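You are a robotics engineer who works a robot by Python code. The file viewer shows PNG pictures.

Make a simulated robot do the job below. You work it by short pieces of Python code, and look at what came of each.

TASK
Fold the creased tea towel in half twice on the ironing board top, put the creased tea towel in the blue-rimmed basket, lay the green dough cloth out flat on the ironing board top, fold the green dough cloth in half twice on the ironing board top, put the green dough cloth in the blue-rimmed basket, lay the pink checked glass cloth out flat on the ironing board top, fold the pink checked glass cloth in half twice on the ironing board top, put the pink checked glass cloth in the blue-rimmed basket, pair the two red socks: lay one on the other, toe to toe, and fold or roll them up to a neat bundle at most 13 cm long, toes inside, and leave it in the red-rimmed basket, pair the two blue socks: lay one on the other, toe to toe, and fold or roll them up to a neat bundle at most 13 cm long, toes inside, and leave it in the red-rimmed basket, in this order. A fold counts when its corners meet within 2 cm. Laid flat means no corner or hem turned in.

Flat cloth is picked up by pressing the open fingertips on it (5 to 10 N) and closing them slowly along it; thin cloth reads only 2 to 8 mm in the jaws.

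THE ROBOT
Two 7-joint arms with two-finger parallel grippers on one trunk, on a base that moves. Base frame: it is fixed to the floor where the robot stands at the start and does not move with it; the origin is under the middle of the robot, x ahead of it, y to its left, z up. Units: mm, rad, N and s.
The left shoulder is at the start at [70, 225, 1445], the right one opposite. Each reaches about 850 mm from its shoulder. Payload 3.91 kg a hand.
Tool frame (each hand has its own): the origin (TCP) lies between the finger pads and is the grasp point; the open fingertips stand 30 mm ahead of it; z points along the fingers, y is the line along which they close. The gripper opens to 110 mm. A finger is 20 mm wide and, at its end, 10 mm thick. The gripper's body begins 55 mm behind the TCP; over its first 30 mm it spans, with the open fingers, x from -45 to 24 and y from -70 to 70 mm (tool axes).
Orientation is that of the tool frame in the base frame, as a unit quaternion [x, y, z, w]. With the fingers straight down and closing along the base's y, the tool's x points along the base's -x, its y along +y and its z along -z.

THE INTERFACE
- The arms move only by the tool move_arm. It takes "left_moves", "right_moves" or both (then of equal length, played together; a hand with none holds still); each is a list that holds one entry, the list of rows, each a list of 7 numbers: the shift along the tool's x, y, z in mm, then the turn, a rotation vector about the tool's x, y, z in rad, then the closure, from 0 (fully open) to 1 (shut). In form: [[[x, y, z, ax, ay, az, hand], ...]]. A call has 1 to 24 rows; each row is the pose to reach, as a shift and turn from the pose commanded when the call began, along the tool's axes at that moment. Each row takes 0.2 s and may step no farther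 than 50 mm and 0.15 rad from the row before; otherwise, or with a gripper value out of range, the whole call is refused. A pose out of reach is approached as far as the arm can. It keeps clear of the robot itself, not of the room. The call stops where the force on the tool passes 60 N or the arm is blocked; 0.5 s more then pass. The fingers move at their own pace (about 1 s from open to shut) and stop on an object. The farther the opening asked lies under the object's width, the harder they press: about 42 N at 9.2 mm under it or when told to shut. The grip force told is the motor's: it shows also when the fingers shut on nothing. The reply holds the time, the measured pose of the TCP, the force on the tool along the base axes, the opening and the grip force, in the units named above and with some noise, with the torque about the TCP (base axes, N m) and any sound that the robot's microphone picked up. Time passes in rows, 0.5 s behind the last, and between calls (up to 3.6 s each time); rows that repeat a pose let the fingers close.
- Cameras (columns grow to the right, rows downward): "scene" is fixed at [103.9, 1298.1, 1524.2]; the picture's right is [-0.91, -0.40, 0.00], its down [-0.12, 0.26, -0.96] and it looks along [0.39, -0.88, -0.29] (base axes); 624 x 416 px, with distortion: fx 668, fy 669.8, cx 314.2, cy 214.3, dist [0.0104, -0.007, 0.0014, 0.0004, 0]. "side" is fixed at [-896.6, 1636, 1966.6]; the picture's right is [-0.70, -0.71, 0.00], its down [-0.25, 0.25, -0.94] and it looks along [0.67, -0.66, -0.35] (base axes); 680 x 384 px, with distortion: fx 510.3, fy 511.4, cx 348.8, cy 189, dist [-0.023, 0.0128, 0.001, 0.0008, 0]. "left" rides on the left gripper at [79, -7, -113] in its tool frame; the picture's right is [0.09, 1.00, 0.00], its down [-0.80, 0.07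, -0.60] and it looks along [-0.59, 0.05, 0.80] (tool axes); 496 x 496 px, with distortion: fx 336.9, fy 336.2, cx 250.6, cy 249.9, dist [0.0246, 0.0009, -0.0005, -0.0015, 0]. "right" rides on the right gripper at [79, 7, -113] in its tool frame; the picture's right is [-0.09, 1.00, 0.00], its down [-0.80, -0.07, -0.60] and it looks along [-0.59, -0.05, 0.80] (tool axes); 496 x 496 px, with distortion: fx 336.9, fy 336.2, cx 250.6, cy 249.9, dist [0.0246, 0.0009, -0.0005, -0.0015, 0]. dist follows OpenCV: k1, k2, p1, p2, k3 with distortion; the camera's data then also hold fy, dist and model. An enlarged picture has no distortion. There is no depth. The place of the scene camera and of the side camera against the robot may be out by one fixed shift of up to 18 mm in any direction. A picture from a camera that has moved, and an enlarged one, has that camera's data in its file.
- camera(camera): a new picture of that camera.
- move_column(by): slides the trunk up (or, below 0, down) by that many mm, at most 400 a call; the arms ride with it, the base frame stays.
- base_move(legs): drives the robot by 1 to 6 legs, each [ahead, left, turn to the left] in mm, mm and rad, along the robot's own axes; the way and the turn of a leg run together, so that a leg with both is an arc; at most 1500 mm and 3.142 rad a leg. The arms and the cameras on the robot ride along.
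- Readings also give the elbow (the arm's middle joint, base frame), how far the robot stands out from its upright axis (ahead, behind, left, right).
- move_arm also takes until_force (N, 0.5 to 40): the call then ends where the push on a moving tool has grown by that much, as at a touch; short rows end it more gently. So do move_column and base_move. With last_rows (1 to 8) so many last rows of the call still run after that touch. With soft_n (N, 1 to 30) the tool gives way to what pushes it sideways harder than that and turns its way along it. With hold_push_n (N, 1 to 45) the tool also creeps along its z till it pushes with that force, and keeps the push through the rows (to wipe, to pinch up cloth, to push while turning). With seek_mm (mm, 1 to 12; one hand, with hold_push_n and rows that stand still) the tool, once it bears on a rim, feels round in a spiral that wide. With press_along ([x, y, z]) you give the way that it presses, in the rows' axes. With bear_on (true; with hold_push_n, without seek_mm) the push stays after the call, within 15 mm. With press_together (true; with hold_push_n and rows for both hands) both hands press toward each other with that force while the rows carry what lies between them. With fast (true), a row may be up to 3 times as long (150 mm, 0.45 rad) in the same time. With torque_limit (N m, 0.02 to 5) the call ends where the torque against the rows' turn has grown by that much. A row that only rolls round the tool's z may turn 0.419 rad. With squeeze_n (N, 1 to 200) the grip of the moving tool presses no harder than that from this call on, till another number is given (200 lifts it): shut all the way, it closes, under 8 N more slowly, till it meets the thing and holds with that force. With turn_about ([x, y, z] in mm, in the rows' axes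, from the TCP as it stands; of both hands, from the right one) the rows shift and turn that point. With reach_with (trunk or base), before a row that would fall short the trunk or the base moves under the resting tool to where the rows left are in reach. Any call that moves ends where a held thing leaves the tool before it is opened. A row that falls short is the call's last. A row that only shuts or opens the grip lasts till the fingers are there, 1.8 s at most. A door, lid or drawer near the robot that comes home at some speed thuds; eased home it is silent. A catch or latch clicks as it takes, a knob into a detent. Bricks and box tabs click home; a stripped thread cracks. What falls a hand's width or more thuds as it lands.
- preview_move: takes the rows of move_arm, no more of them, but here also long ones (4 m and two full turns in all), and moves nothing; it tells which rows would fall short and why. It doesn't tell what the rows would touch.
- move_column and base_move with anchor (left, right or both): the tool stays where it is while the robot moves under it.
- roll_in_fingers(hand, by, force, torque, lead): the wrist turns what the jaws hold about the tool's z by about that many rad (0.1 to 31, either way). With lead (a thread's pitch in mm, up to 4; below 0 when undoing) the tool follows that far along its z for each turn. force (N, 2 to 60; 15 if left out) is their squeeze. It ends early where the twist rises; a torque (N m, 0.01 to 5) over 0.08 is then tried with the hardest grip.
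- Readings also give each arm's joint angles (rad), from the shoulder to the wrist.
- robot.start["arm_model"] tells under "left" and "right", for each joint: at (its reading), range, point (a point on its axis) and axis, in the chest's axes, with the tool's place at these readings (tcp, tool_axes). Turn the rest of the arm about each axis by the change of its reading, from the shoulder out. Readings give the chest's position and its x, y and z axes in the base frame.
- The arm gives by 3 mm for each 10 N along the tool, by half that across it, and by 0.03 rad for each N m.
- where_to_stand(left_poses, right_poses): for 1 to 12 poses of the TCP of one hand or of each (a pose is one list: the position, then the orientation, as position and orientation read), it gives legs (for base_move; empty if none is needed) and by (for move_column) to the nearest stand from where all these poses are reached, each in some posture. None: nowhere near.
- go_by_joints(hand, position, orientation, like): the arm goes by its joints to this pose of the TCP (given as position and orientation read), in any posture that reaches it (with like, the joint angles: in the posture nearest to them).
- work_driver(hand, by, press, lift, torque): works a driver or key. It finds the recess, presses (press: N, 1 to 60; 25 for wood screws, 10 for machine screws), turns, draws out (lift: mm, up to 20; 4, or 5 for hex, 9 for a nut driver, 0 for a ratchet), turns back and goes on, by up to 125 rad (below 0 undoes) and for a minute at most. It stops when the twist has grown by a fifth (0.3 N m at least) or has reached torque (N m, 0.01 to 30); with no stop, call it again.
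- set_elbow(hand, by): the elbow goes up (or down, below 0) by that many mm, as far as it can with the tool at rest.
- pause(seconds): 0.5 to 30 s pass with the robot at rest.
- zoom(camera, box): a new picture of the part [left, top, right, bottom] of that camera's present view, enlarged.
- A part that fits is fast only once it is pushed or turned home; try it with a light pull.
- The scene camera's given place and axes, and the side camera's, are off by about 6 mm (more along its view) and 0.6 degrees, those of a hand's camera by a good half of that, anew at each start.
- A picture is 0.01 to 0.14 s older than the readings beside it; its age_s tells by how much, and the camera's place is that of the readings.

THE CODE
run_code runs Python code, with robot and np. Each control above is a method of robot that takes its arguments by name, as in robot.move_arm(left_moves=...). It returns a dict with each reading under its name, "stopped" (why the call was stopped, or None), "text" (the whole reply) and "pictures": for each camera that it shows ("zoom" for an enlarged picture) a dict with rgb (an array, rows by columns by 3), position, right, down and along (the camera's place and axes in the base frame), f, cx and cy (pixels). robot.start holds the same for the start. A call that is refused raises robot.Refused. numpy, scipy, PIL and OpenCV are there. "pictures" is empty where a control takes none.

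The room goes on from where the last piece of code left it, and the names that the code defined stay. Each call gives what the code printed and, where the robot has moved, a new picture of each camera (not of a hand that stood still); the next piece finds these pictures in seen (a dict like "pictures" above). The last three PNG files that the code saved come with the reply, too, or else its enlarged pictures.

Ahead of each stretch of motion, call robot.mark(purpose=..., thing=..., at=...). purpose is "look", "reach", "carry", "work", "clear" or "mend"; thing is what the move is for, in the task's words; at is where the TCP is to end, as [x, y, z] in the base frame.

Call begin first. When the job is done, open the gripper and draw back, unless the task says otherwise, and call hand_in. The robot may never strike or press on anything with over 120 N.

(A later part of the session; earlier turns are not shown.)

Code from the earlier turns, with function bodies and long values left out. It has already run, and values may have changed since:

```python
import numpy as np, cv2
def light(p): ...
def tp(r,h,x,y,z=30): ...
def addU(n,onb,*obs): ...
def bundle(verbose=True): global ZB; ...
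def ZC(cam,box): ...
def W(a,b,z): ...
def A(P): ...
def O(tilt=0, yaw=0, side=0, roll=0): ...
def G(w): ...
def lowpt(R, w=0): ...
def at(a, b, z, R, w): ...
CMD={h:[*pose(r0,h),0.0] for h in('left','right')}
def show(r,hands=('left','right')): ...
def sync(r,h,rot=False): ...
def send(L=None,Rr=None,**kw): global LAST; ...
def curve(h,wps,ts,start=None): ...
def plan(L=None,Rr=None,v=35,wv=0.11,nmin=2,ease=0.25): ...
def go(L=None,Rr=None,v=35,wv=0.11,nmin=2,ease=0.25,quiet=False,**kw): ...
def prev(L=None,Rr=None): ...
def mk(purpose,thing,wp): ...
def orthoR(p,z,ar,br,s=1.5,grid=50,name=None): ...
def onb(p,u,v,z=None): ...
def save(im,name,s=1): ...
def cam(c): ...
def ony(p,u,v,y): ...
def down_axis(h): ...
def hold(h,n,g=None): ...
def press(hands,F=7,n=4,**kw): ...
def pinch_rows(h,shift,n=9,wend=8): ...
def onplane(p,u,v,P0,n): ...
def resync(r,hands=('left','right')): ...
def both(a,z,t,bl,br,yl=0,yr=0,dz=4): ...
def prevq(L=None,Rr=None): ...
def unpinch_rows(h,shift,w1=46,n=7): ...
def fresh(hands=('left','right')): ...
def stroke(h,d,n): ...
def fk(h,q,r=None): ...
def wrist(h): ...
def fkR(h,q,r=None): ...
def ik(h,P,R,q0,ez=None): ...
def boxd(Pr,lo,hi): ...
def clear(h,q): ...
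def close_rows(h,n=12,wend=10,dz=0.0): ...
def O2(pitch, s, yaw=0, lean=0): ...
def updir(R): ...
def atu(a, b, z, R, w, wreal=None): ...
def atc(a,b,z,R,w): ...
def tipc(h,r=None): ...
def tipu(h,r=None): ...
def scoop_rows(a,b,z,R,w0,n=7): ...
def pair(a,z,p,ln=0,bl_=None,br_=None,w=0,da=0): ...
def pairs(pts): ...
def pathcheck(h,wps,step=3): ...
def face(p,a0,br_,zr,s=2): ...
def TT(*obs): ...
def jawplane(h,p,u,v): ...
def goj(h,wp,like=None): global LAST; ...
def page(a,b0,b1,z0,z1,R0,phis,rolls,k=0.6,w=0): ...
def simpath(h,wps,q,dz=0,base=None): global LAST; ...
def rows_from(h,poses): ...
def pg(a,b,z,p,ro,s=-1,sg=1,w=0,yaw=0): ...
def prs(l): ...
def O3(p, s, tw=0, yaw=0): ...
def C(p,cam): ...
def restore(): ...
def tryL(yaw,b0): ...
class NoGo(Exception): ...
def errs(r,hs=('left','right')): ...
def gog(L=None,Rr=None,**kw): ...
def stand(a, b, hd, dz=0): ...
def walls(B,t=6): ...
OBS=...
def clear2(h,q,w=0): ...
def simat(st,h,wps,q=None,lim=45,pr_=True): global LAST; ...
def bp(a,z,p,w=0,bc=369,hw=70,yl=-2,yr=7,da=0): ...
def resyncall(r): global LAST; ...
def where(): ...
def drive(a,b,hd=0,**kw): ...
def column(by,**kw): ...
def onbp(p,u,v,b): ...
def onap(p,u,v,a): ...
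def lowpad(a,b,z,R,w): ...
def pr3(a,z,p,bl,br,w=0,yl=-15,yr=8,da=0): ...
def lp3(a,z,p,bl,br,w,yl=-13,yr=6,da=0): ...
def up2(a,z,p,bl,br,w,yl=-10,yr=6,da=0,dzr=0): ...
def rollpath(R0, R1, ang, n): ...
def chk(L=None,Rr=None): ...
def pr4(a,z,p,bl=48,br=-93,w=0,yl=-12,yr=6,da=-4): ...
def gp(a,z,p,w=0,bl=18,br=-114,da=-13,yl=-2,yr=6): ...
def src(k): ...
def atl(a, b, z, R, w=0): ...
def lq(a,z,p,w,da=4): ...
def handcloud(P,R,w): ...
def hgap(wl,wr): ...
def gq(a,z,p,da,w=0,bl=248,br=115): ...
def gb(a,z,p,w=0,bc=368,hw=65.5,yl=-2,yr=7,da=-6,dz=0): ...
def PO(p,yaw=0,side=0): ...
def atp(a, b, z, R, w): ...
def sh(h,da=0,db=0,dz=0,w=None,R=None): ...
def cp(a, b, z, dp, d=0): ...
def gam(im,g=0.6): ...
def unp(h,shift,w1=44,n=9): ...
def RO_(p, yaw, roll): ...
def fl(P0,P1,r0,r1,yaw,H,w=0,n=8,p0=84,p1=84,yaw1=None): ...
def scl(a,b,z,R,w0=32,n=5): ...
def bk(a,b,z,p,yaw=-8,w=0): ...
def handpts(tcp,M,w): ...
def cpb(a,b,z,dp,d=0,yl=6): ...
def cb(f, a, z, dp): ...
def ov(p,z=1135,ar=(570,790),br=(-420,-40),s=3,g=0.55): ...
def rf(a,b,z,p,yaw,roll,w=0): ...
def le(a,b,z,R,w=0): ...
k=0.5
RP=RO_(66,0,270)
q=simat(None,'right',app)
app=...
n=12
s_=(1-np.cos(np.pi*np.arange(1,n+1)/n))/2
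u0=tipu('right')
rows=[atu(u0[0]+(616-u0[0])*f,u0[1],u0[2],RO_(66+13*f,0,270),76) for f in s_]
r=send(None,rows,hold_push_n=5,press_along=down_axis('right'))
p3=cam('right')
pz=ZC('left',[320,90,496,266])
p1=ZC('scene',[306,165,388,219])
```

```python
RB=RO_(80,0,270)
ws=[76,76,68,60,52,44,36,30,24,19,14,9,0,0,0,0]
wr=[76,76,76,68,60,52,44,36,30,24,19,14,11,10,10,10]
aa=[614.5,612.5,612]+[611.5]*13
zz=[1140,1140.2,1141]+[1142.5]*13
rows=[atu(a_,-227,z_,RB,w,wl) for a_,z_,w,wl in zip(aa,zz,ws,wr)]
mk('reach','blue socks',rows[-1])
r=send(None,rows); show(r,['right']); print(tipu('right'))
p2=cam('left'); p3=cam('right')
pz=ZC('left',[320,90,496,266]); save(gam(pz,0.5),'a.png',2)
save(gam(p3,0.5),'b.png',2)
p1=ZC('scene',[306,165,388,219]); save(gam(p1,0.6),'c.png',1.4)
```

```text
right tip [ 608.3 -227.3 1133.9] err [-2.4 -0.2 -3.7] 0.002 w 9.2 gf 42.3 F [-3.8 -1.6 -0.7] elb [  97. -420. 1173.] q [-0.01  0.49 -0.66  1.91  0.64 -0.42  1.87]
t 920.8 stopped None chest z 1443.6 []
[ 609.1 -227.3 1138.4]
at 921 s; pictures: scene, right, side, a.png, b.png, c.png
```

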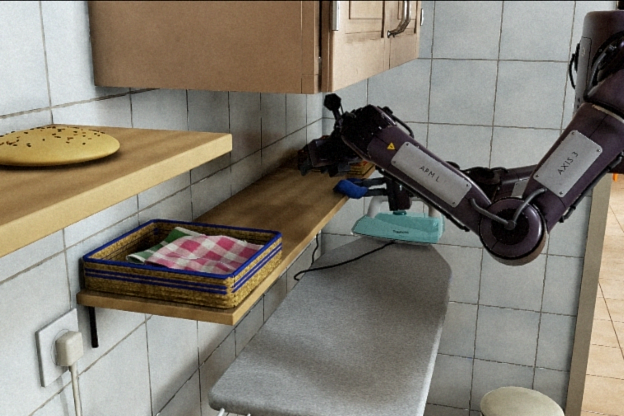

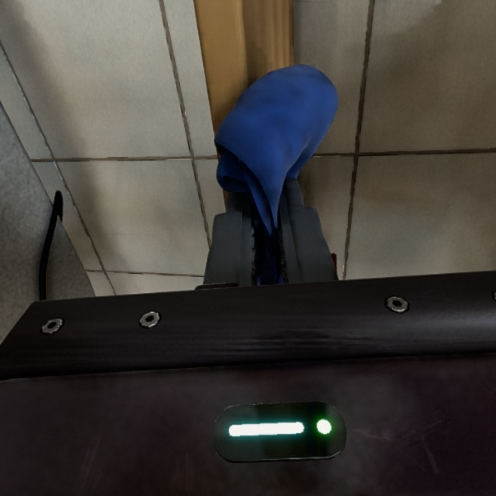

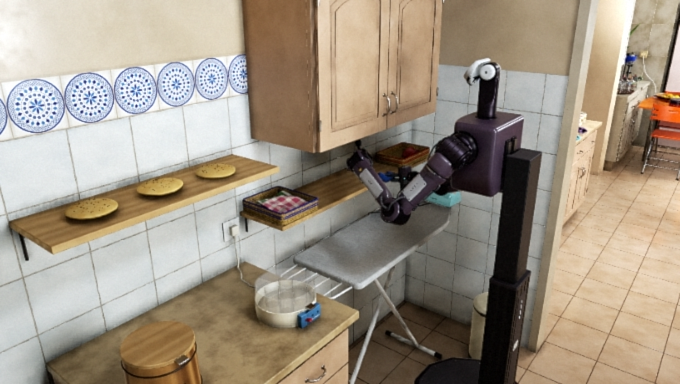

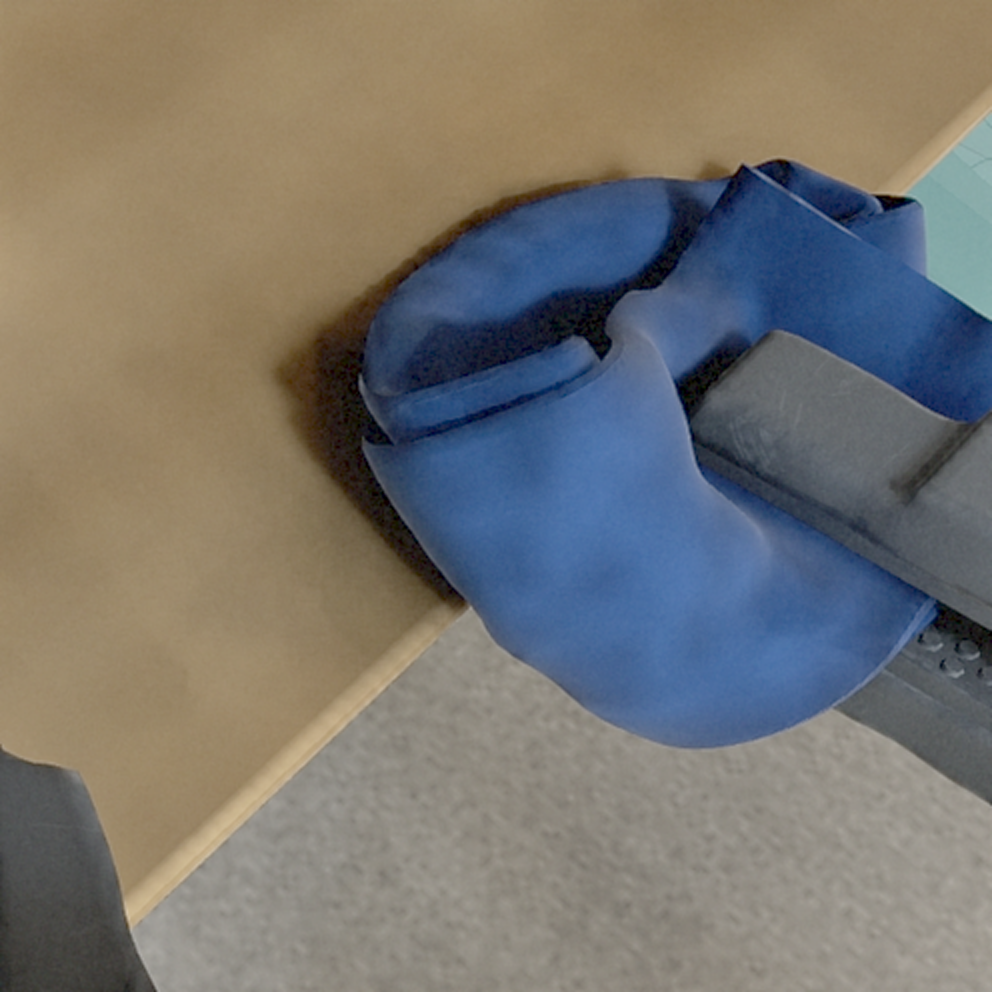

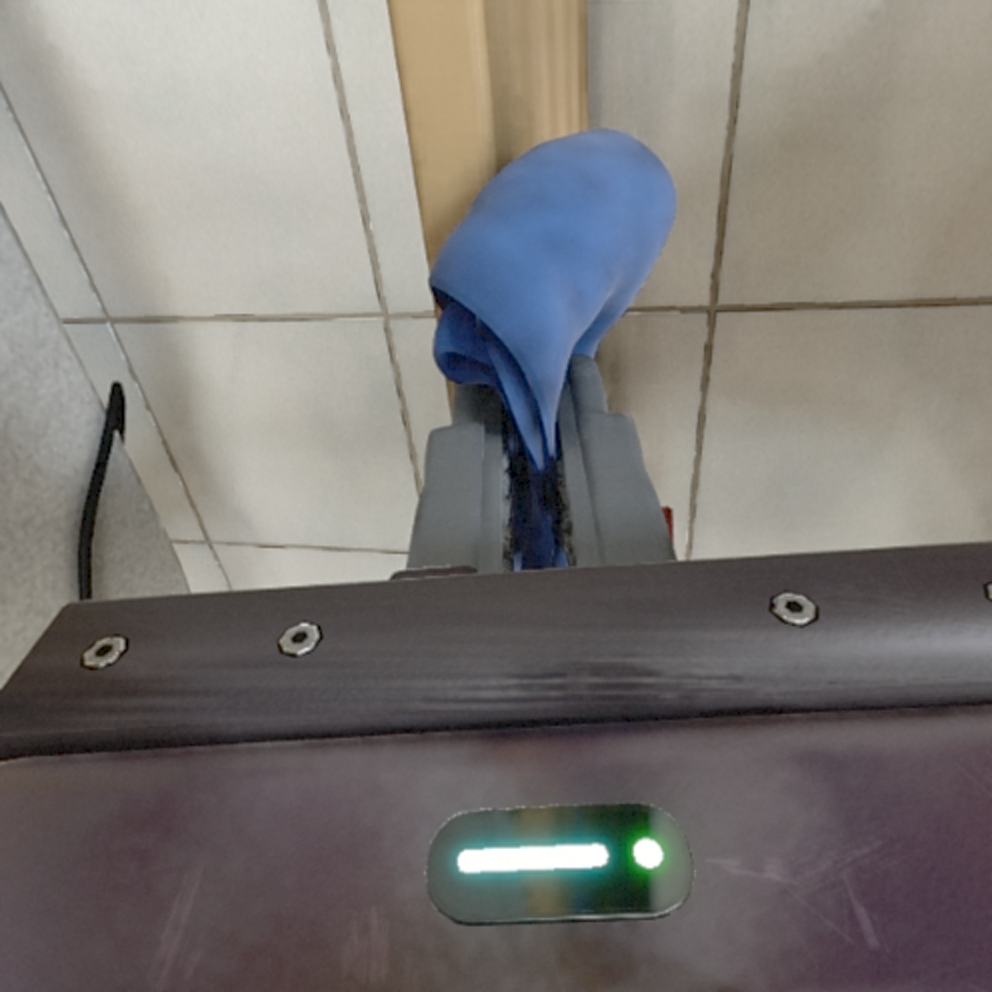

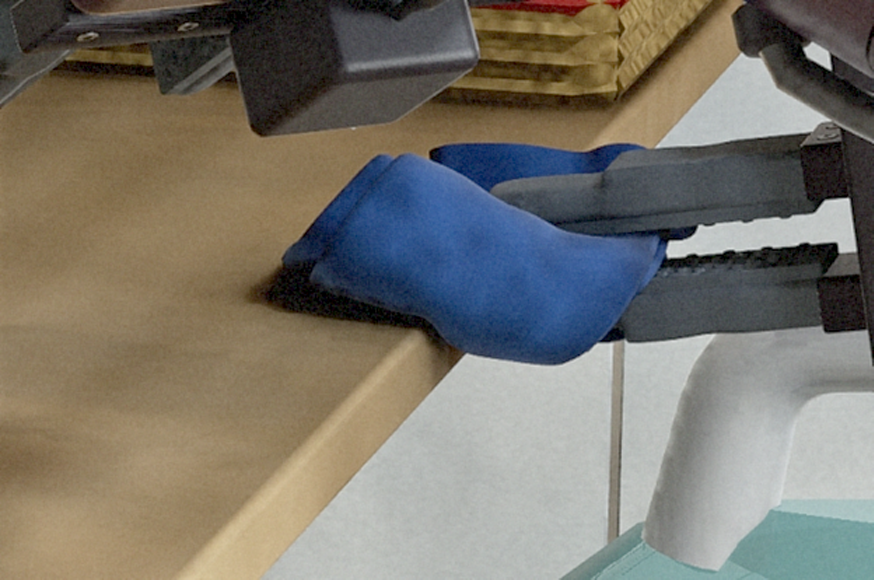

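```python
def carp(a0,yaw,b0=-473):
    car=[rf(607,-228,1160,80,0,270),rf(612,-262,1218,80,0,270),rf(642,-355,1258,80,yaw/2,270),rf(a0-4,b0+14,1260,79,yaw,270),rf(a0+2,b0,1236,76,yaw,270),rf(a0+2,b0,1206,70,yaw,270),rf(a0+1,b0,1181,58,yaw,270),rf(a0,b0,1160,46,yaw,270)]
    out=[lowpad(a0-3,b0,1153,RO_(44,yaw,270),28),lowpad(a0-16,b0,1159,RO_(43,yaw,270),28),lowpad(a0-30,b0,1172,RO_(45,yaw,270),28),lowpad(a0-44,b0,1193,RO_(51,yaw,270),28),lowpad(a0-62,b0,1212,RO_(60,yaw,270),28)]
    return car,out
for a0,yaw in[(688,-6),(696,-6),(696,-12)]:
    print(a0,yaw); car,out=carp(a0,yaw); simat(None,'right',car+out)
print(OBS['rb'],OBS['cup'])
```

```text
688 -6
   r 0.0 [0.0, 0.5, -0.65, 1.96, 0.63, -0.48, 1.85] el [102.0, -424.0, 1175.0] wr [390.0, -228.0, 1198.0] {'shelf': 19}
   r 0.0 [0.01, 0.61, -0.51, 2.1, 0.5, -0.63, 1.94] el [105.0, -452.0, 1192.0] wr [395.0, -262.0, 1256.0] {}
   r 0.0 [0.0, 0.73, -0.21, 2.07, 0.16, -0.66, 2.24] el [105.0, -487.0, 1218.0] wr [426.0, -344.0, 1296.0] {}
   r 0.0 [0.08, 0.8, -0.04, 1.84, -0.1, -0.53, 2.42] el [122.0, -505.0, 1237.0] wr [469.0, -436.0, 1302.0] {'rb': 36}
   r 0.0 [0.1, 0.81, -0.04, 1.77, -0.15, -0.51, 2.44] el [126.0, -505.0, 1238.0] wr [478.0, -451.0, 1289.0] {'rb': 23}
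   r 0.0 [0.13, 0.8, -0.06, 1.73, -0.25, -0.55, 2.48] el [132.0, -504.0, 1238.0] wr [484.0, -451.0, 1281.0] {'shelf': 43, 'rb': 21}
   r 0.0 [0.26, 0.77, -0.05, 1.65, -0.57, -0.69, 2.61] el [160.0, -499.0, 1241.0] wr [503.0, -454.0, 1298.0] {'shelf': 41, 'rb': 19}
   r 0.0 [0.44, 0.71, -0.05, 1.5, -0.9, -0.82, 2.72] el [201.0, -485.0, 1246.0] wr [531.0, -456.0, 1313.0] {'shelf': 21, 'cup': 39, 'rb': 15}
   r 0.0 [0.51, 0.69, -0.06, 1.44, -0.96, -0.84, 2.72] el [217.0, -480.0, 1251.0] wr [543.0, -458.0, 1321.0] {'shelf': 14, 'cup': 25, 'rb': 10}
   r 0.0 [0.5, 0.7, -0.03, 1.48, -1.04, -0.86, 2.78] el [213.0, -482.0, 1251.0] wr [533.0, -458.0, 1330.0] {'shelf': 20, 'cup': 20, 'rb': 6}
   r 0.0 [0.44, 0.72, 0.03, 1.58, -1.06, -0.86, 2.82] el [198.0, -488.0, 1248.0] wr [513.0, -458.0, 1338.0] {'shelf': 33, 'cup': 27, 'rb': 3}
   r 0.0 [0.29, 0.75, 0.11, 1.73, -0.97, -0.82, 2.8] el [167.0, -496.0, 1241.0] wr [483.0, -456.0, 1342.0] {'cup': 36, 'rb': 15}
   r 0.0 [0.06, 0.75, 0.23, 1.9, -0.73, -0.75, 2.69] el [118.0, -498.0, 1229.0] wr [444.0, -454.0, 1334.0] {'rb': 21}
696 -6
   r 0.0 [0.0, 0.5, -0.65, 1.96, 0.63, -0.48, 1.85] el [102.0, -424.0, 1175.0] wr [390.0, -228.0, 1198.0] {'shelf': 19}
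   r 0.0 [0.01, 0.61, -0.51, 2.1, 0.5, -0.63, 1.94] el [105.0, -452.0, 1192.0] wr [395.0, -262.0, 1256.0] {}
   r 0.0 [0.0, 0.73, -0.21, 2.07, 0.16, -0.66, 2.24] el [105.0, -487.0, 1218.0] wr [426.0, -344.0, 1296.0] {}
   r 0.0 [0.12, 0.79, -0.06, 1.81, -0.1, -0.53, 2.41] el [129.0, -503.0, 1236.0] wr [477.0, -436.0, 1302.0] {'rb': 31}
   r 0.0 [0.14, 0.79, -0.06, 1.74, -0.16, -0.5, 2.43] el [134.0, -503.0, 1237.0] wr [486.0, -451.0, 1289.0] {'rb': 16}
   r 0.0 [0.17, 0.79, -0.08, 1.7, -0.25, -0.55, 2.47] el [140.0, -501.0, 1237.0] wr [492.0, -451.0, 1281.0] {'shelf': 40, 'rb': 13}
   r 0.0 [0.29, 0.76, -0.06, 1.62, -0.57, -0.69, 2.59] el [168.0, -495.0, 1240.0] wr [511.0, -454.0, 1298.0] {'shelf': 40, 'rb': 13}
   r 0.0 [0.47, 0.69, -0.06, 1.47, -0.88, -0.82, 2.69] el [208.0, -481.0, 1247.0] wr [539.0, -456.0, 1313.0] {'shelf': 21, 'cup': 37, 'rb': 10}
   r 0.0 [0.54, 0.67, -0.07, 1.41, -0.94, -0.85, 2.69] el [223.0, -476.0, 1252.0] wr [551.0, -458.0, 1321.0] {'shelf': 14, 'cup': 24, 'rb': 9}
   r 0.0 [0.53, 0.68, -0.03, 1.45, -1.02, -0.87, 2.75] el [220.0, -478.0, 1251.0] wr [541.0, -458.0, 1330.0] {'shelf': 20, 'cup': 17, 'rb': 11}
   r 0.0 [0.46, 0.7, 0.02, 1.54, -1.04, -0.87, 2.79] el [205.0, -484.0, 1247.0] wr [521.0, -458.0, 1338.0] {'shelf': 33, 'cup': 22, 'rb': 8}
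   r 0.0 [0.32, 0.73, 0.1, 1.7, -0.96, -0.83, 2.78] el [174.0, -492.0, 1240.0] wr [491.0, -456.0, 1342.0] {'cup': 34, 'rb': 16}
   r 0.0 [0.1, 0.74, 0.2, 1.88, -0.73, -0.75, 2.67] el [126.0, -496.0, 1229.0] wr [452.0, -454.0, 1334.0] {'rb': 22}
696 -12
   r 0.0 [0.0, 0.5, -0.65, 1.96, 0.63, -0.48, 1.85] el [102.0, -424.0, 1175.0] wr [390.0, -228.0, 1198.0] {'shelf': 19}
   r 0.0 [0.01, 0.61, -0.51, 2.1, 0.5, -0.63, 1.94] el [105.0, -452.0, 1192.0] wr [395.0, -262.0, 1256.0] {}
   r 0.0 [0.02, 0.69, -0.25, 2.07, 0.26, -0.7, 2.15] el [110.0, -478.0, 1210.0] wr [427.0, -332.0, 1296.0] {}
   r 0.0 [0.14, 0.72, -0.1, 1.83, 0.04, -0.64, 2.29] el [137.0, -485.0, 1221.0] wr [481.0, -414.0, 1302.0] {'rb': 29}
   r 0.0 [0.15, 0.71, -0.09, 1.76, -0.02, -0.62, 2.32] el [140.0, -485.0, 1222.0] wr [489.0, -429.0, 1289.0] {'rb': 12}
   r 0.0 [0.17, 0.7, -0.09, 1.72, -0.13, -0.68, 2.36] el [145.0, -481.0, 1220.0] wr [496.0, -430.0, 1281.0] {'shelf': 39, 'rb': 10}
   r 0.0 [0.28, 0.63, -0.01, 1.65, -0.45, -0.84, 2.45] el [171.0, -466.0, 1216.0] wr [515.0, -434.0, 1298.0] {'shelf': 38, 'rb': 10}
   r 0.0 [0.43, 0.52, 0.08, 1.51, -0.75, -1.02, 2.5] el [211.0, -440.0, 1216.0] wr [541.0, -440.0, 1313.0] {'shelf': 21, 'rb': 7}
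   r 0.0 [0.49, 0.5, 0.09, 1.45, -0.8, -1.06, 2.5] el [226.0, -435.0, 1221.0] wr [553.0, -443.0, 1321.0] {'shelf': 14, 'cup': 42, 'rb': 6}
   r 0.0 [0.48, 0.48, 0.15, 1.49, -0.89, -1.11, 2.53] el [225.0, -430.0, 1217.0] wr [543.0, -444.0, 1330.0] {'shelf': 20, 'cup': 38, 'rb': 11}
   r 0.0 [0.43, 0.47, 0.2, 1.58, -0.93, -1.11, 2.56] el [213.0, -429.0, 1210.0] wr [524.0, -443.0, 1338.0] {'shelf': 33, 'cup': 40, 'rb': 8}
   r 0.0 [0.31, 0.5, 0.23, 1.73, -0.85, -1.06, 2.55] el [185.0, -437.0, 1201.0] wr [493.0, -439.0, 1342.0] {'cup': 35, 'rb': 16}
   r 0.0 [0.12, 0.55, 0.24, 1.9, -0.62, -0.94, 2.47] el [135.0, -451.0, 1195.0] wr [455.0, -435.0, 1334.0] {'rb': 22}
[((616, -672, 1132), (622, -400, 1182)), ((792, -672, 1132), (798, -400, 1182)), ((616, -672, 1132), (798, -666, 1182)), ((616, -406, 1132), (798, -400, 1182))] [((505, -510, 1420), (870, 396, 2100))]
at 921 s; pictures: none, as the robot has not moved
```

```python
car,out=carp(693,-7)
Lh=[atp(646,-30,1209,PO(60,-43),40),atp(615,20,1212,PO(58,-30),56),atp(545,110,1195,PO(53,-12),80),atp(480,175,1150,PO(49,-2),104),atp(462,190,1128,PO(48,0),110)]
simat(None,'left',Lh); print(prevq(Lh,car[:5]))
mk('carry','blue socks',car[-1])
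r=gog(Lh,car[:5],v=28,wv=0.1)
p3=cam('right'); save(gam(p3,0.5),'b.png',2)
p1=ZC('scene',[285,110,385,176]); save(gam(p1,0.6),'c.png',1.4)
ps=ZC('side',[372,128,442,168]); save(gam(ps,0.6),'a.png',1.4)
```

```text
l 0.0 [0.52, 0.36, -0.33, 1.72, -0.97, -0.61, -2.27] el [245.0, 260.0, 1209.0] wr [510.0, 96.0, 1328.0] {'cup': 30}
   l 0.0 [0.38, 0.43, -0.25, 1.96, -0.94, -0.81, -2.11] el [206.0, 280.0, 1195.0] wr [458.0, 111.0, 1337.0] {'cup': 24}
   l 0.0 [0.1, 0.5, -0.04, 2.25, -1.04, -1.05, -1.86] el [132.0, 302.0, 1183.0] wr [379.0, 145.0, 1336.0] {'cup': 39}
   l 0.0 [-0.32, 0.6, 0.13, 2.41, -0.77, -1.03, -1.94] el [29.0, 332.0, 1204.0] wr [321.0, 180.0, 1302.0] {}
   l 0.0 [-0.49, 0.66, 0.14, 2.42, -0.54, -0.99, -2.07] el [-5.0, 346.0, 1226.0] wr [305.0, 190.0, 1283.0] {}
ok
left tip [ 462.   189.8 1126.4] err [ 0.  -0.2 -1.6] 0.003 w 110.0 gf 0.1 F [-0.8 -0.1  1.7] elb [-1.000e+00  3.680e+02  1.245e+03] q [-0.51  0.75  0.12  2.43 -0.49 -0.97 -2.  ]
right tip [ 693.7 -473.6 1232.6] err [-1.3 -0.7 -3.5] 0.005 w 9.0 gf 42.3 F [-0.8  0.1 -0.6] elb [ 127. -512. 1245.] q [ 0.11  0.84 -0.09  1.77 -0.1  -0.52  2.47]
t 925.4 stopped None chest z 1443.5 []
at 925 s; pictures: scene, right, left, side, b.png, c.png, a.png
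```

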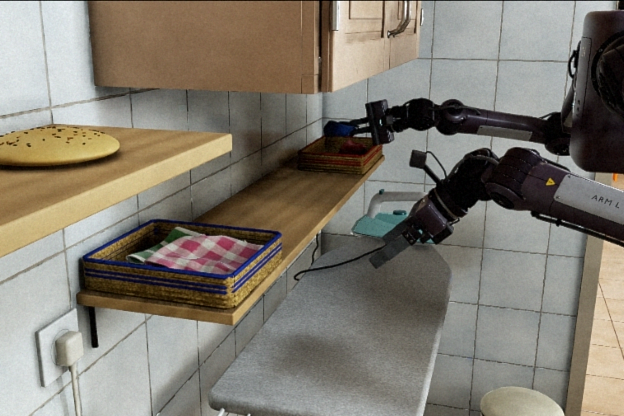

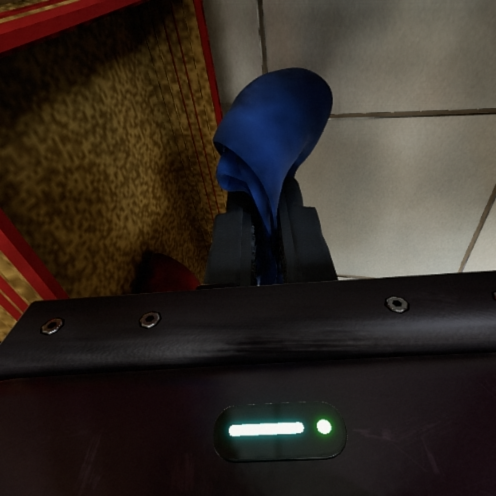

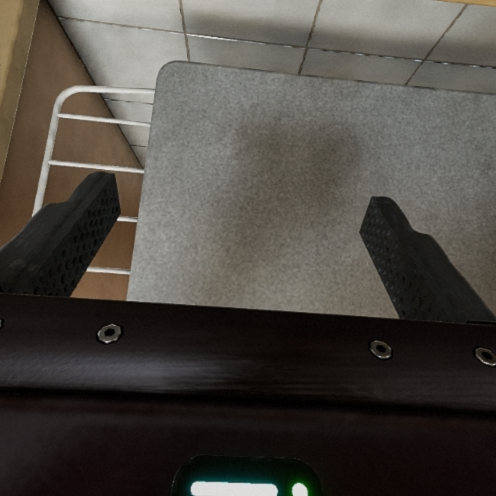

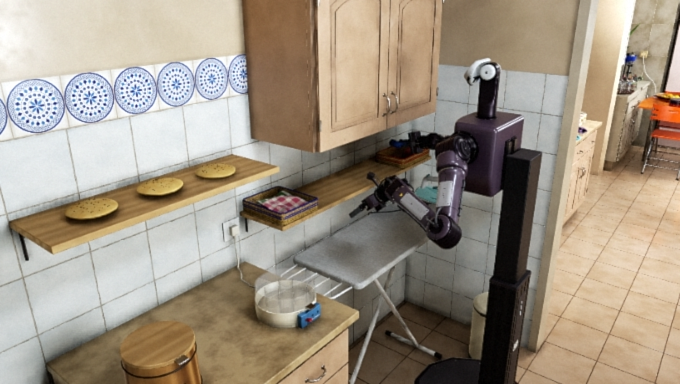

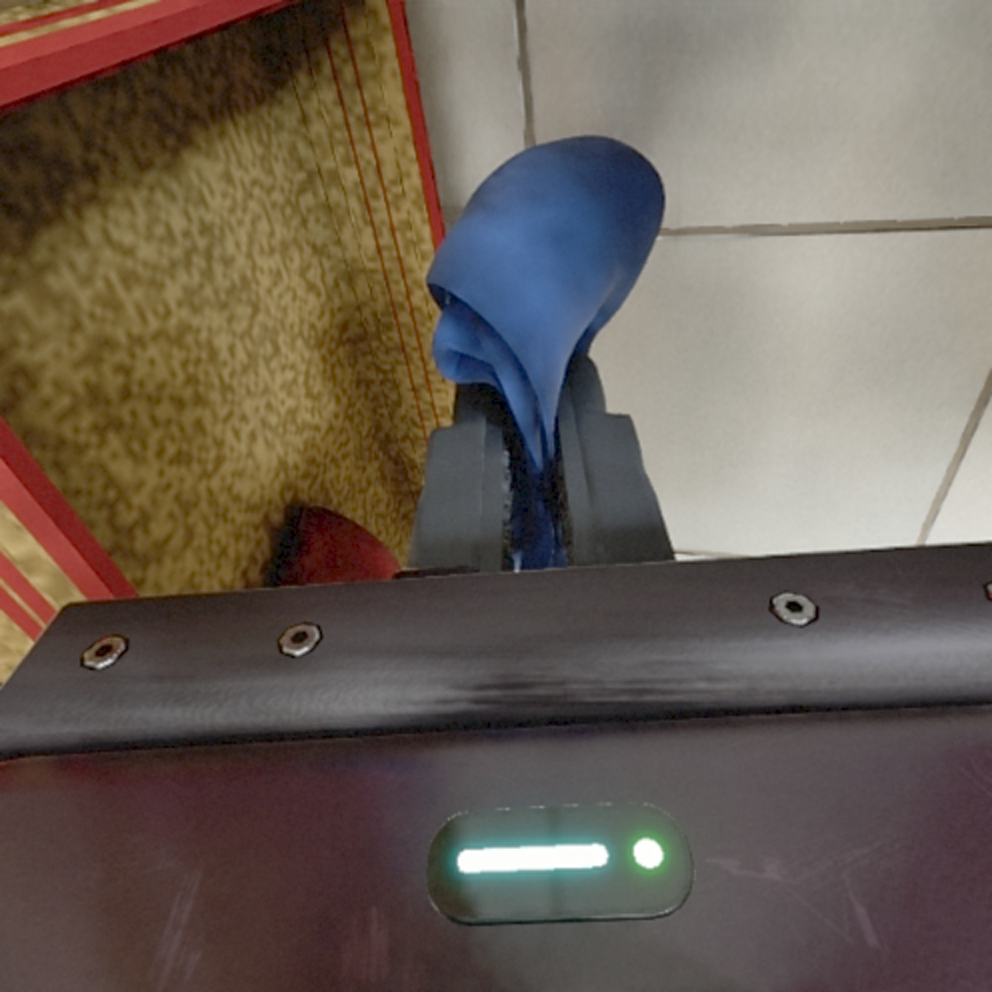

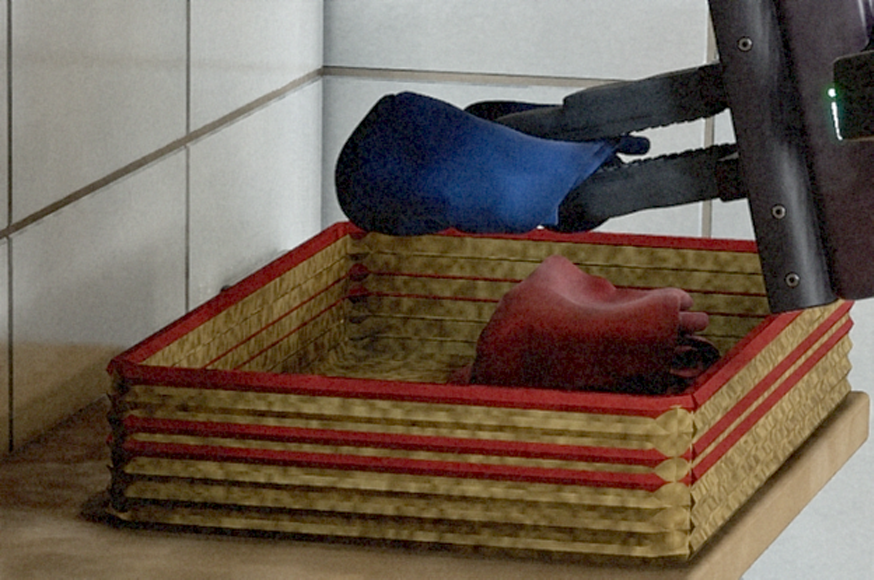

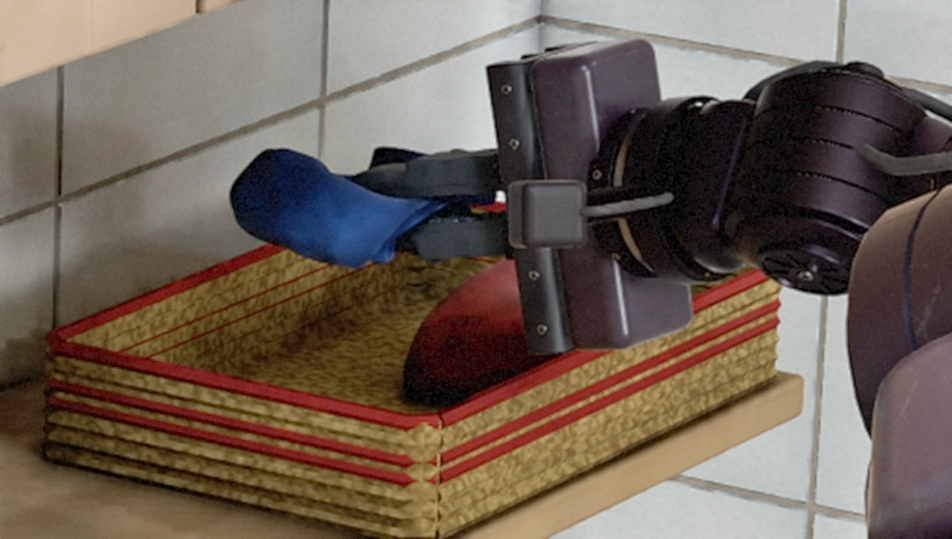

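```python
print('red end',onb(p3,310/2,507/2,1148),onb(p3,283/2,570/2,1148),onb(p3,395/2,572/2,1160))
print('rim',onb(p3,2/2,108/2,1182),onb(p3,280/2,8/2,1182),'front',onb(p3,2/2,420/2,1182),onb(p3,135/2,595/2,1182))
print('blue end',TT((p3,600/2,137/2),(p1,365/1.4,150/1.4)))
simat(None,'right',car[5:]+out); print(prevq(None,car[5:]+out))
```

```text
red end [ 709.5 -534.  1148. ] [ 685.1 -539.  1148. ] [ 727.1 -587.5 1160. ]
rim [ 646.4 -397.7 1182. ] [ 724.4 -399.1 1182. ] front [ 620.2 -427.7 1182. ] [ 619.5 -464.  1182. ]
blue end (array([ 724.2, -426.8, 1247.1]), [1.1, 1.1])
   r 0.0 [0.16, 0.82, -0.11, 1.71, -0.22, -0.57, 2.51] el [138.0, -508.0, 1243.0] wr [490.0, -448.0, 1281.0] {'shelf': 41, 'rb': 16}
   r 0.0 [0.29, 0.79, -0.09, 1.64, -0.55, -0.7, 2.63] el [165.0, -501.0, 1245.0] wr [509.0, -450.0, 1298.0] {'shelf': 41, 'rb': 15}
   r 0.0 [0.47, 0.71, -0.08, 1.48, -0.88, -0.82, 2.73] el [205.0, -485.0, 1249.0] wr [536.0, -454.0, 1313.0] {'shelf': 21, 'cup': 37, 'rb': 12}
   r 0.0 [0.54, 0.69, -0.09, 1.42, -0.94, -0.85, 2.73] el [221.0, -480.0, 1254.0] wr [548.0, -456.0, 1321.0] {'shelf': 14, 'cup': 24, 'rb': 10}
   r 0.0 [0.52, 0.7, -0.06, 1.46, -1.02, -0.87, 2.79] el [217.0, -482.0, 1254.0] wr [538.0, -456.0, 1329.0] {'shelf': 20, 'cup': 17, 'rb': 9}
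   r 0.0 [0.46, 0.72, -0.0, 1.56, -1.04, -0.87, 2.83] el [202.0, -488.0, 1250.0] wr [518.0, -455.0, 1338.0] {'shelf': 33, 'cup': 23, 'rb': 7}
   r 0.0 [0.32, 0.76, 0.07, 1.72, -0.94, -0.83, 2.82] el [171.0, -498.0, 1244.0] wr [488.0, -453.0, 1342.0] {'cup': 35, 'rb': 16}
   r 0.0 [0.08, 0.78, 0.18, 1.89, -0.7, -0.76, 2.71] el [121.0, -503.0, 1235.0] wr [449.0, -451.0, 1334.0] {'rb': 22}
ok
at 925 s; pictures: scene, side
```

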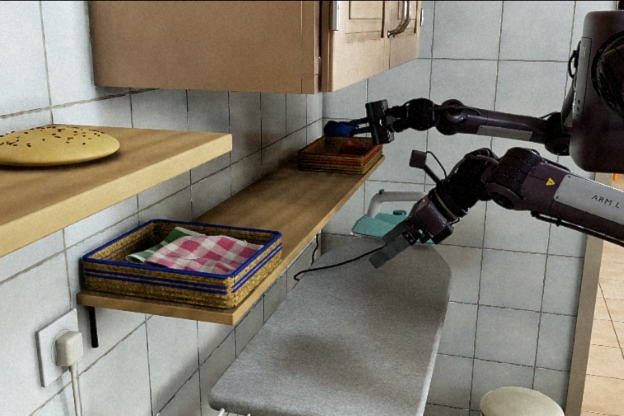

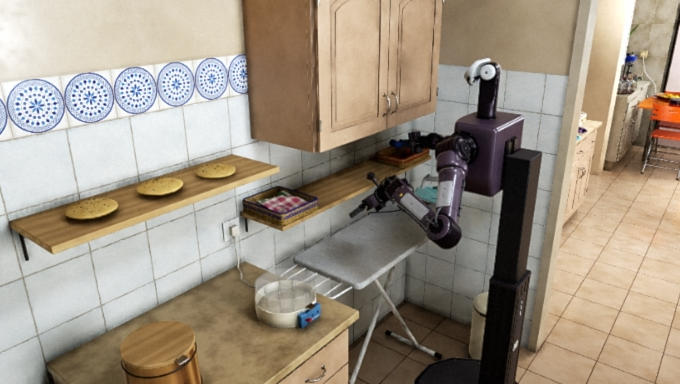

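```python
yw=-8; b0=-467
dn=[rf(697,b0,1206,70,yw,270),rf(698,b0,1183,58,yw,270),rf(695,b0,1169,51,yw,270),rf(692,b0,1160,46,yw,270)]
simat(None,'right',dn)
mk('carry','blue socks',dn[-1])
r=gog(None,dn,v=14,wv=0.08)
p3=cam('right'); save(gam(p3,0.5),'b.png',2)
p1=ZC('scene',[285,110,385,176]); save(gam(p1,0.6),'c.png',1.4)
ps=ZC('side',[372,128,442,168]); save(gam(ps,0.6),'a.png',1.4)
```

```text
r 0.0 [0.18, 0.8, -0.13, 1.72, -0.19, -0.6, 2.49] el [141.0, -504.0, 1240.0] wr [492.0, -438.0, 1281.0] {'shelf': 40, 'rb': 13}
   r 0.0 [0.31, 0.75, -0.1, 1.64, -0.53, -0.74, 2.6] el [170.0, -494.0, 1240.0] wr [513.0, -441.0, 1300.0] {'shelf': 41, 'rb': 12}
   r 0.0 [0.39, 0.71, -0.08, 1.57, -0.73, -0.82, 2.67] el [190.0, -485.0, 1240.0] wr [526.0, -443.0, 1308.0] {'shelf': 29, 'rb': 12}
   r 0.0 [0.45, 0.68, -0.06, 1.5, -0.87, -0.87, 2.71] el [205.0, -478.0, 1242.0] wr [535.0, -445.0, 1313.0] {'shelf': 21, 'cup': 40, 'rb': 12}
right tip [ 691.3 -466.9 1157.6] err [-0.8  0.1 -2.4] 0.004 w 8.8 gf 41.8 F [-0.3 -0.4 -1.9] elb [ 201. -466. 1229.] q [ 0.42  0.63  0.01  1.53 -0.86 -0.91  2.65]
t 927.7 stopped None chest z 1443.1 []
at 928 s; pictures: scene, right, side, b.png, c.png, a.png
```

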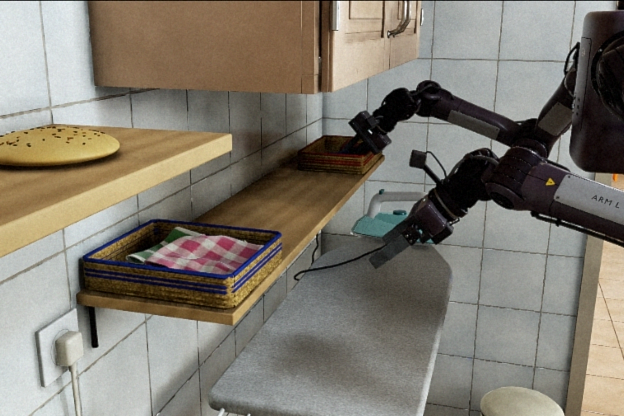

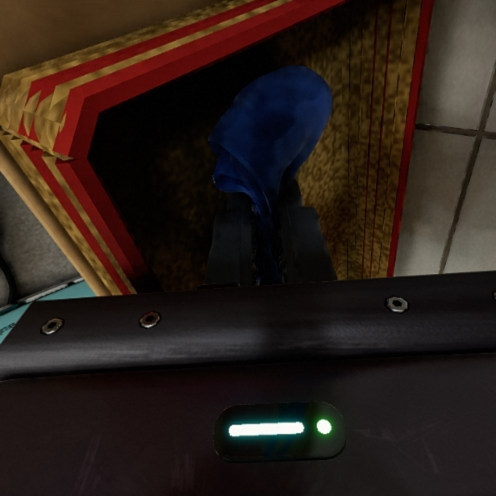

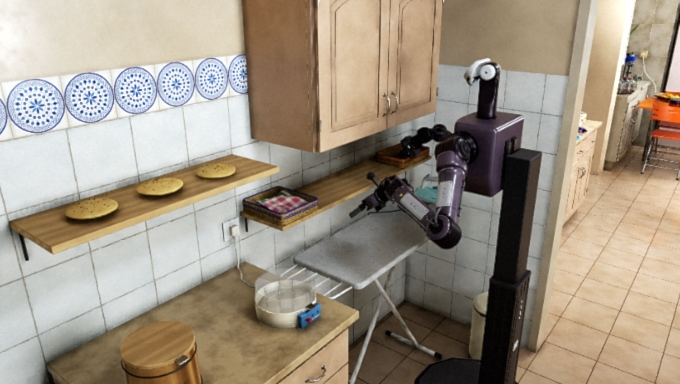

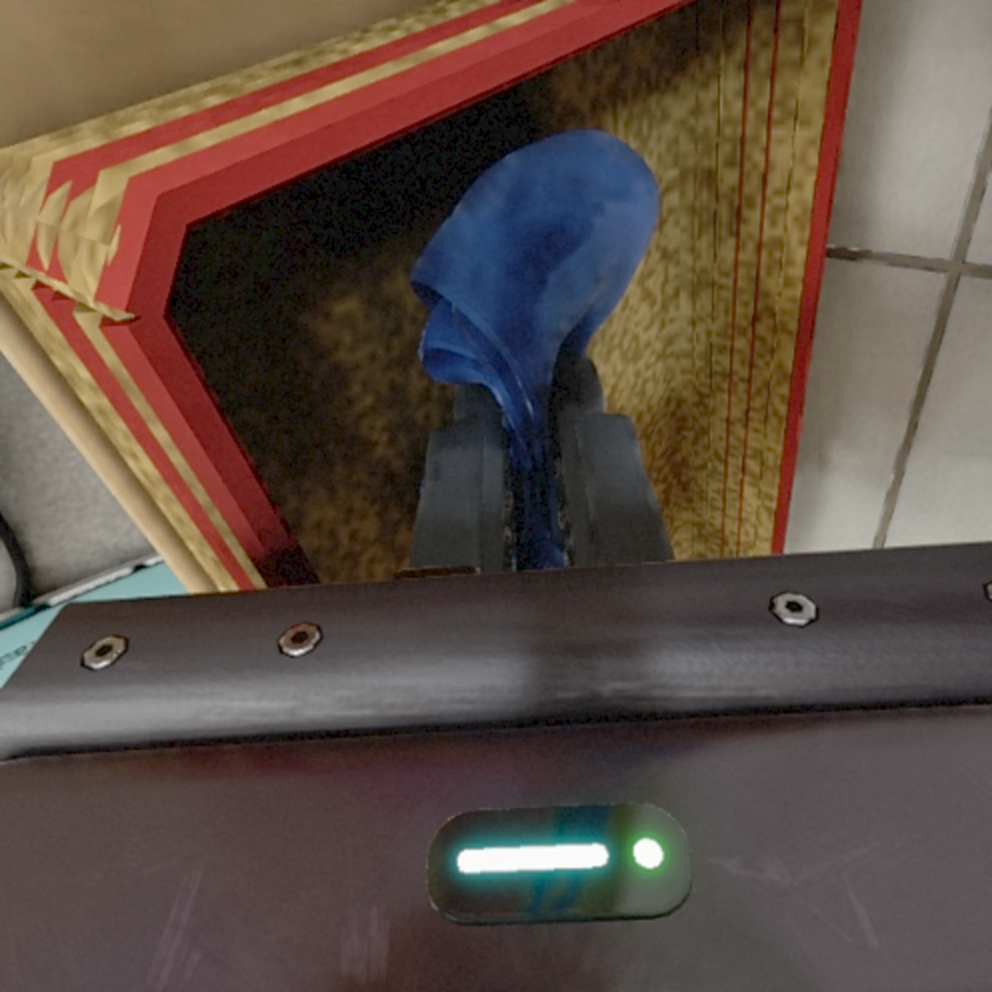

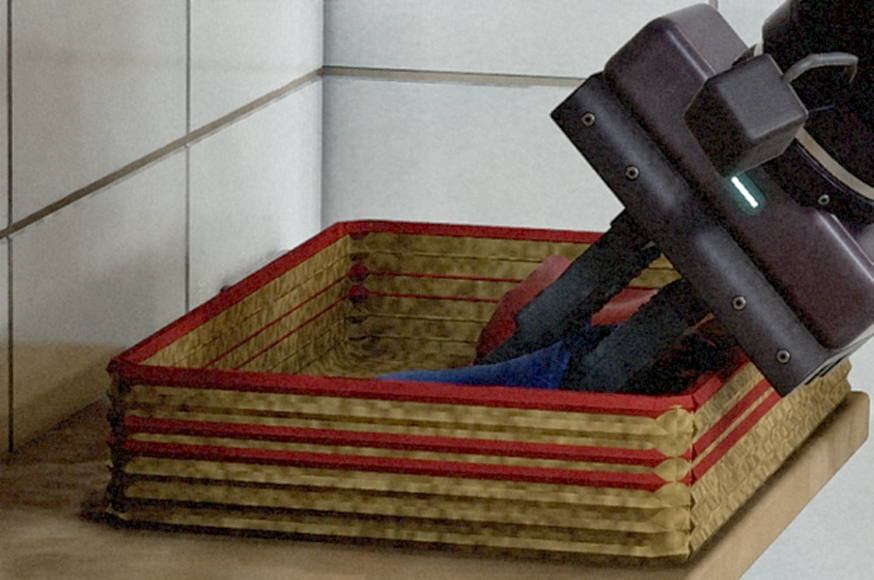

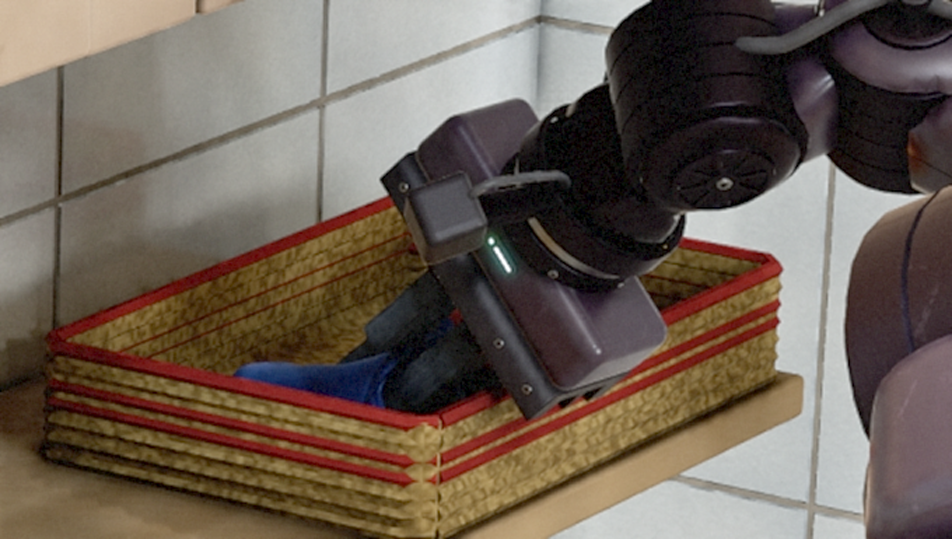

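```python
Rr0=RO_(45,yw,270)
rows=[lowpad(688.5,b0,1154,Rr0,wl)[:2]+(G(w),) for wl,w in[(9,15),(12,21),(18,27),(24,33),(30,38),(35,38),(38,38)]]
out=[lowpad(678,b0+1,1158,RO_(43,yw,270),38),lowpad(665,b0+3,1172,RO_(45,yw,270),38),lowpad(651,b0+5,1193,RO_(51,yw,270),38),lowpad(634,b0+6,1212,RO_(60,yw,270),38)]
simat(None,'right',rows[-1:]+out)
mk('clear','blue socks',out[-1])
r=send(None,rows)
r=gog(None,out,v=11,wv=0.07)
p3=cam('right'); save(gam(p3,0.5),'b.png',2)
p1=ZC('scene',[285,110,385,176]); save(gam(p1,0.6),'c.png',1.4)
ps=ZC('side',[372,128,442,168]); save(gam(ps,0.6),'a.png',1.4)
```

```text
r 0.0 [0.5, 0.61, -0.0, 1.45, -0.9, -0.93, 2.64] el [222.0, -461.0, 1237.0] wr [548.0, -447.0, 1323.0] {'shelf': 15, 'cup': 31, 'rb': 11}
   r 0.0 [0.52, 0.59, 0.04, 1.46, -1.0, -0.98, 2.69] el [225.0, -458.0, 1237.0] wr [543.0, -447.0, 1332.0] {'shelf': 19, 'cup': 22, 'rb': 9}
   r 0.0 [0.46, 0.6, 0.08, 1.56, -1.04, -0.98, 2.73] el [213.0, -461.0, 1231.0] wr [524.0, -444.0, 1341.0] {'shelf': 33, 'cup': 25, 'rb': 8}
   r 0.0 [0.34, 0.63, 0.14, 1.72, -0.96, -0.94, 2.72] el [184.0, -469.0, 1222.0] wr [494.0, -440.0, 1346.0] {'cup': 30, 'rb': 16}
   r 0.0 [0.13, 0.66, 0.2, 1.9, -0.71, -0.85, 2.62] el [135.0, -478.0, 1214.0] wr [455.0, -436.0, 1339.0] {'rb': 22}
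right tip [ 642.1 -461.4 1225.7] err [-1.3  1.  -2.8] 0.003 w 37.6 gf 0.1 F [-0.1 -0.9 -0.9] elb [ 136. -451. 1195.] q [ 0.12  0.55  0.27  1.92 -0.72 -0.89  2.51]
t 931.9 stopped None chest z 1443.5 []
at 932 s; pictures: scene, right, side, b.png, c.png, a.png
```

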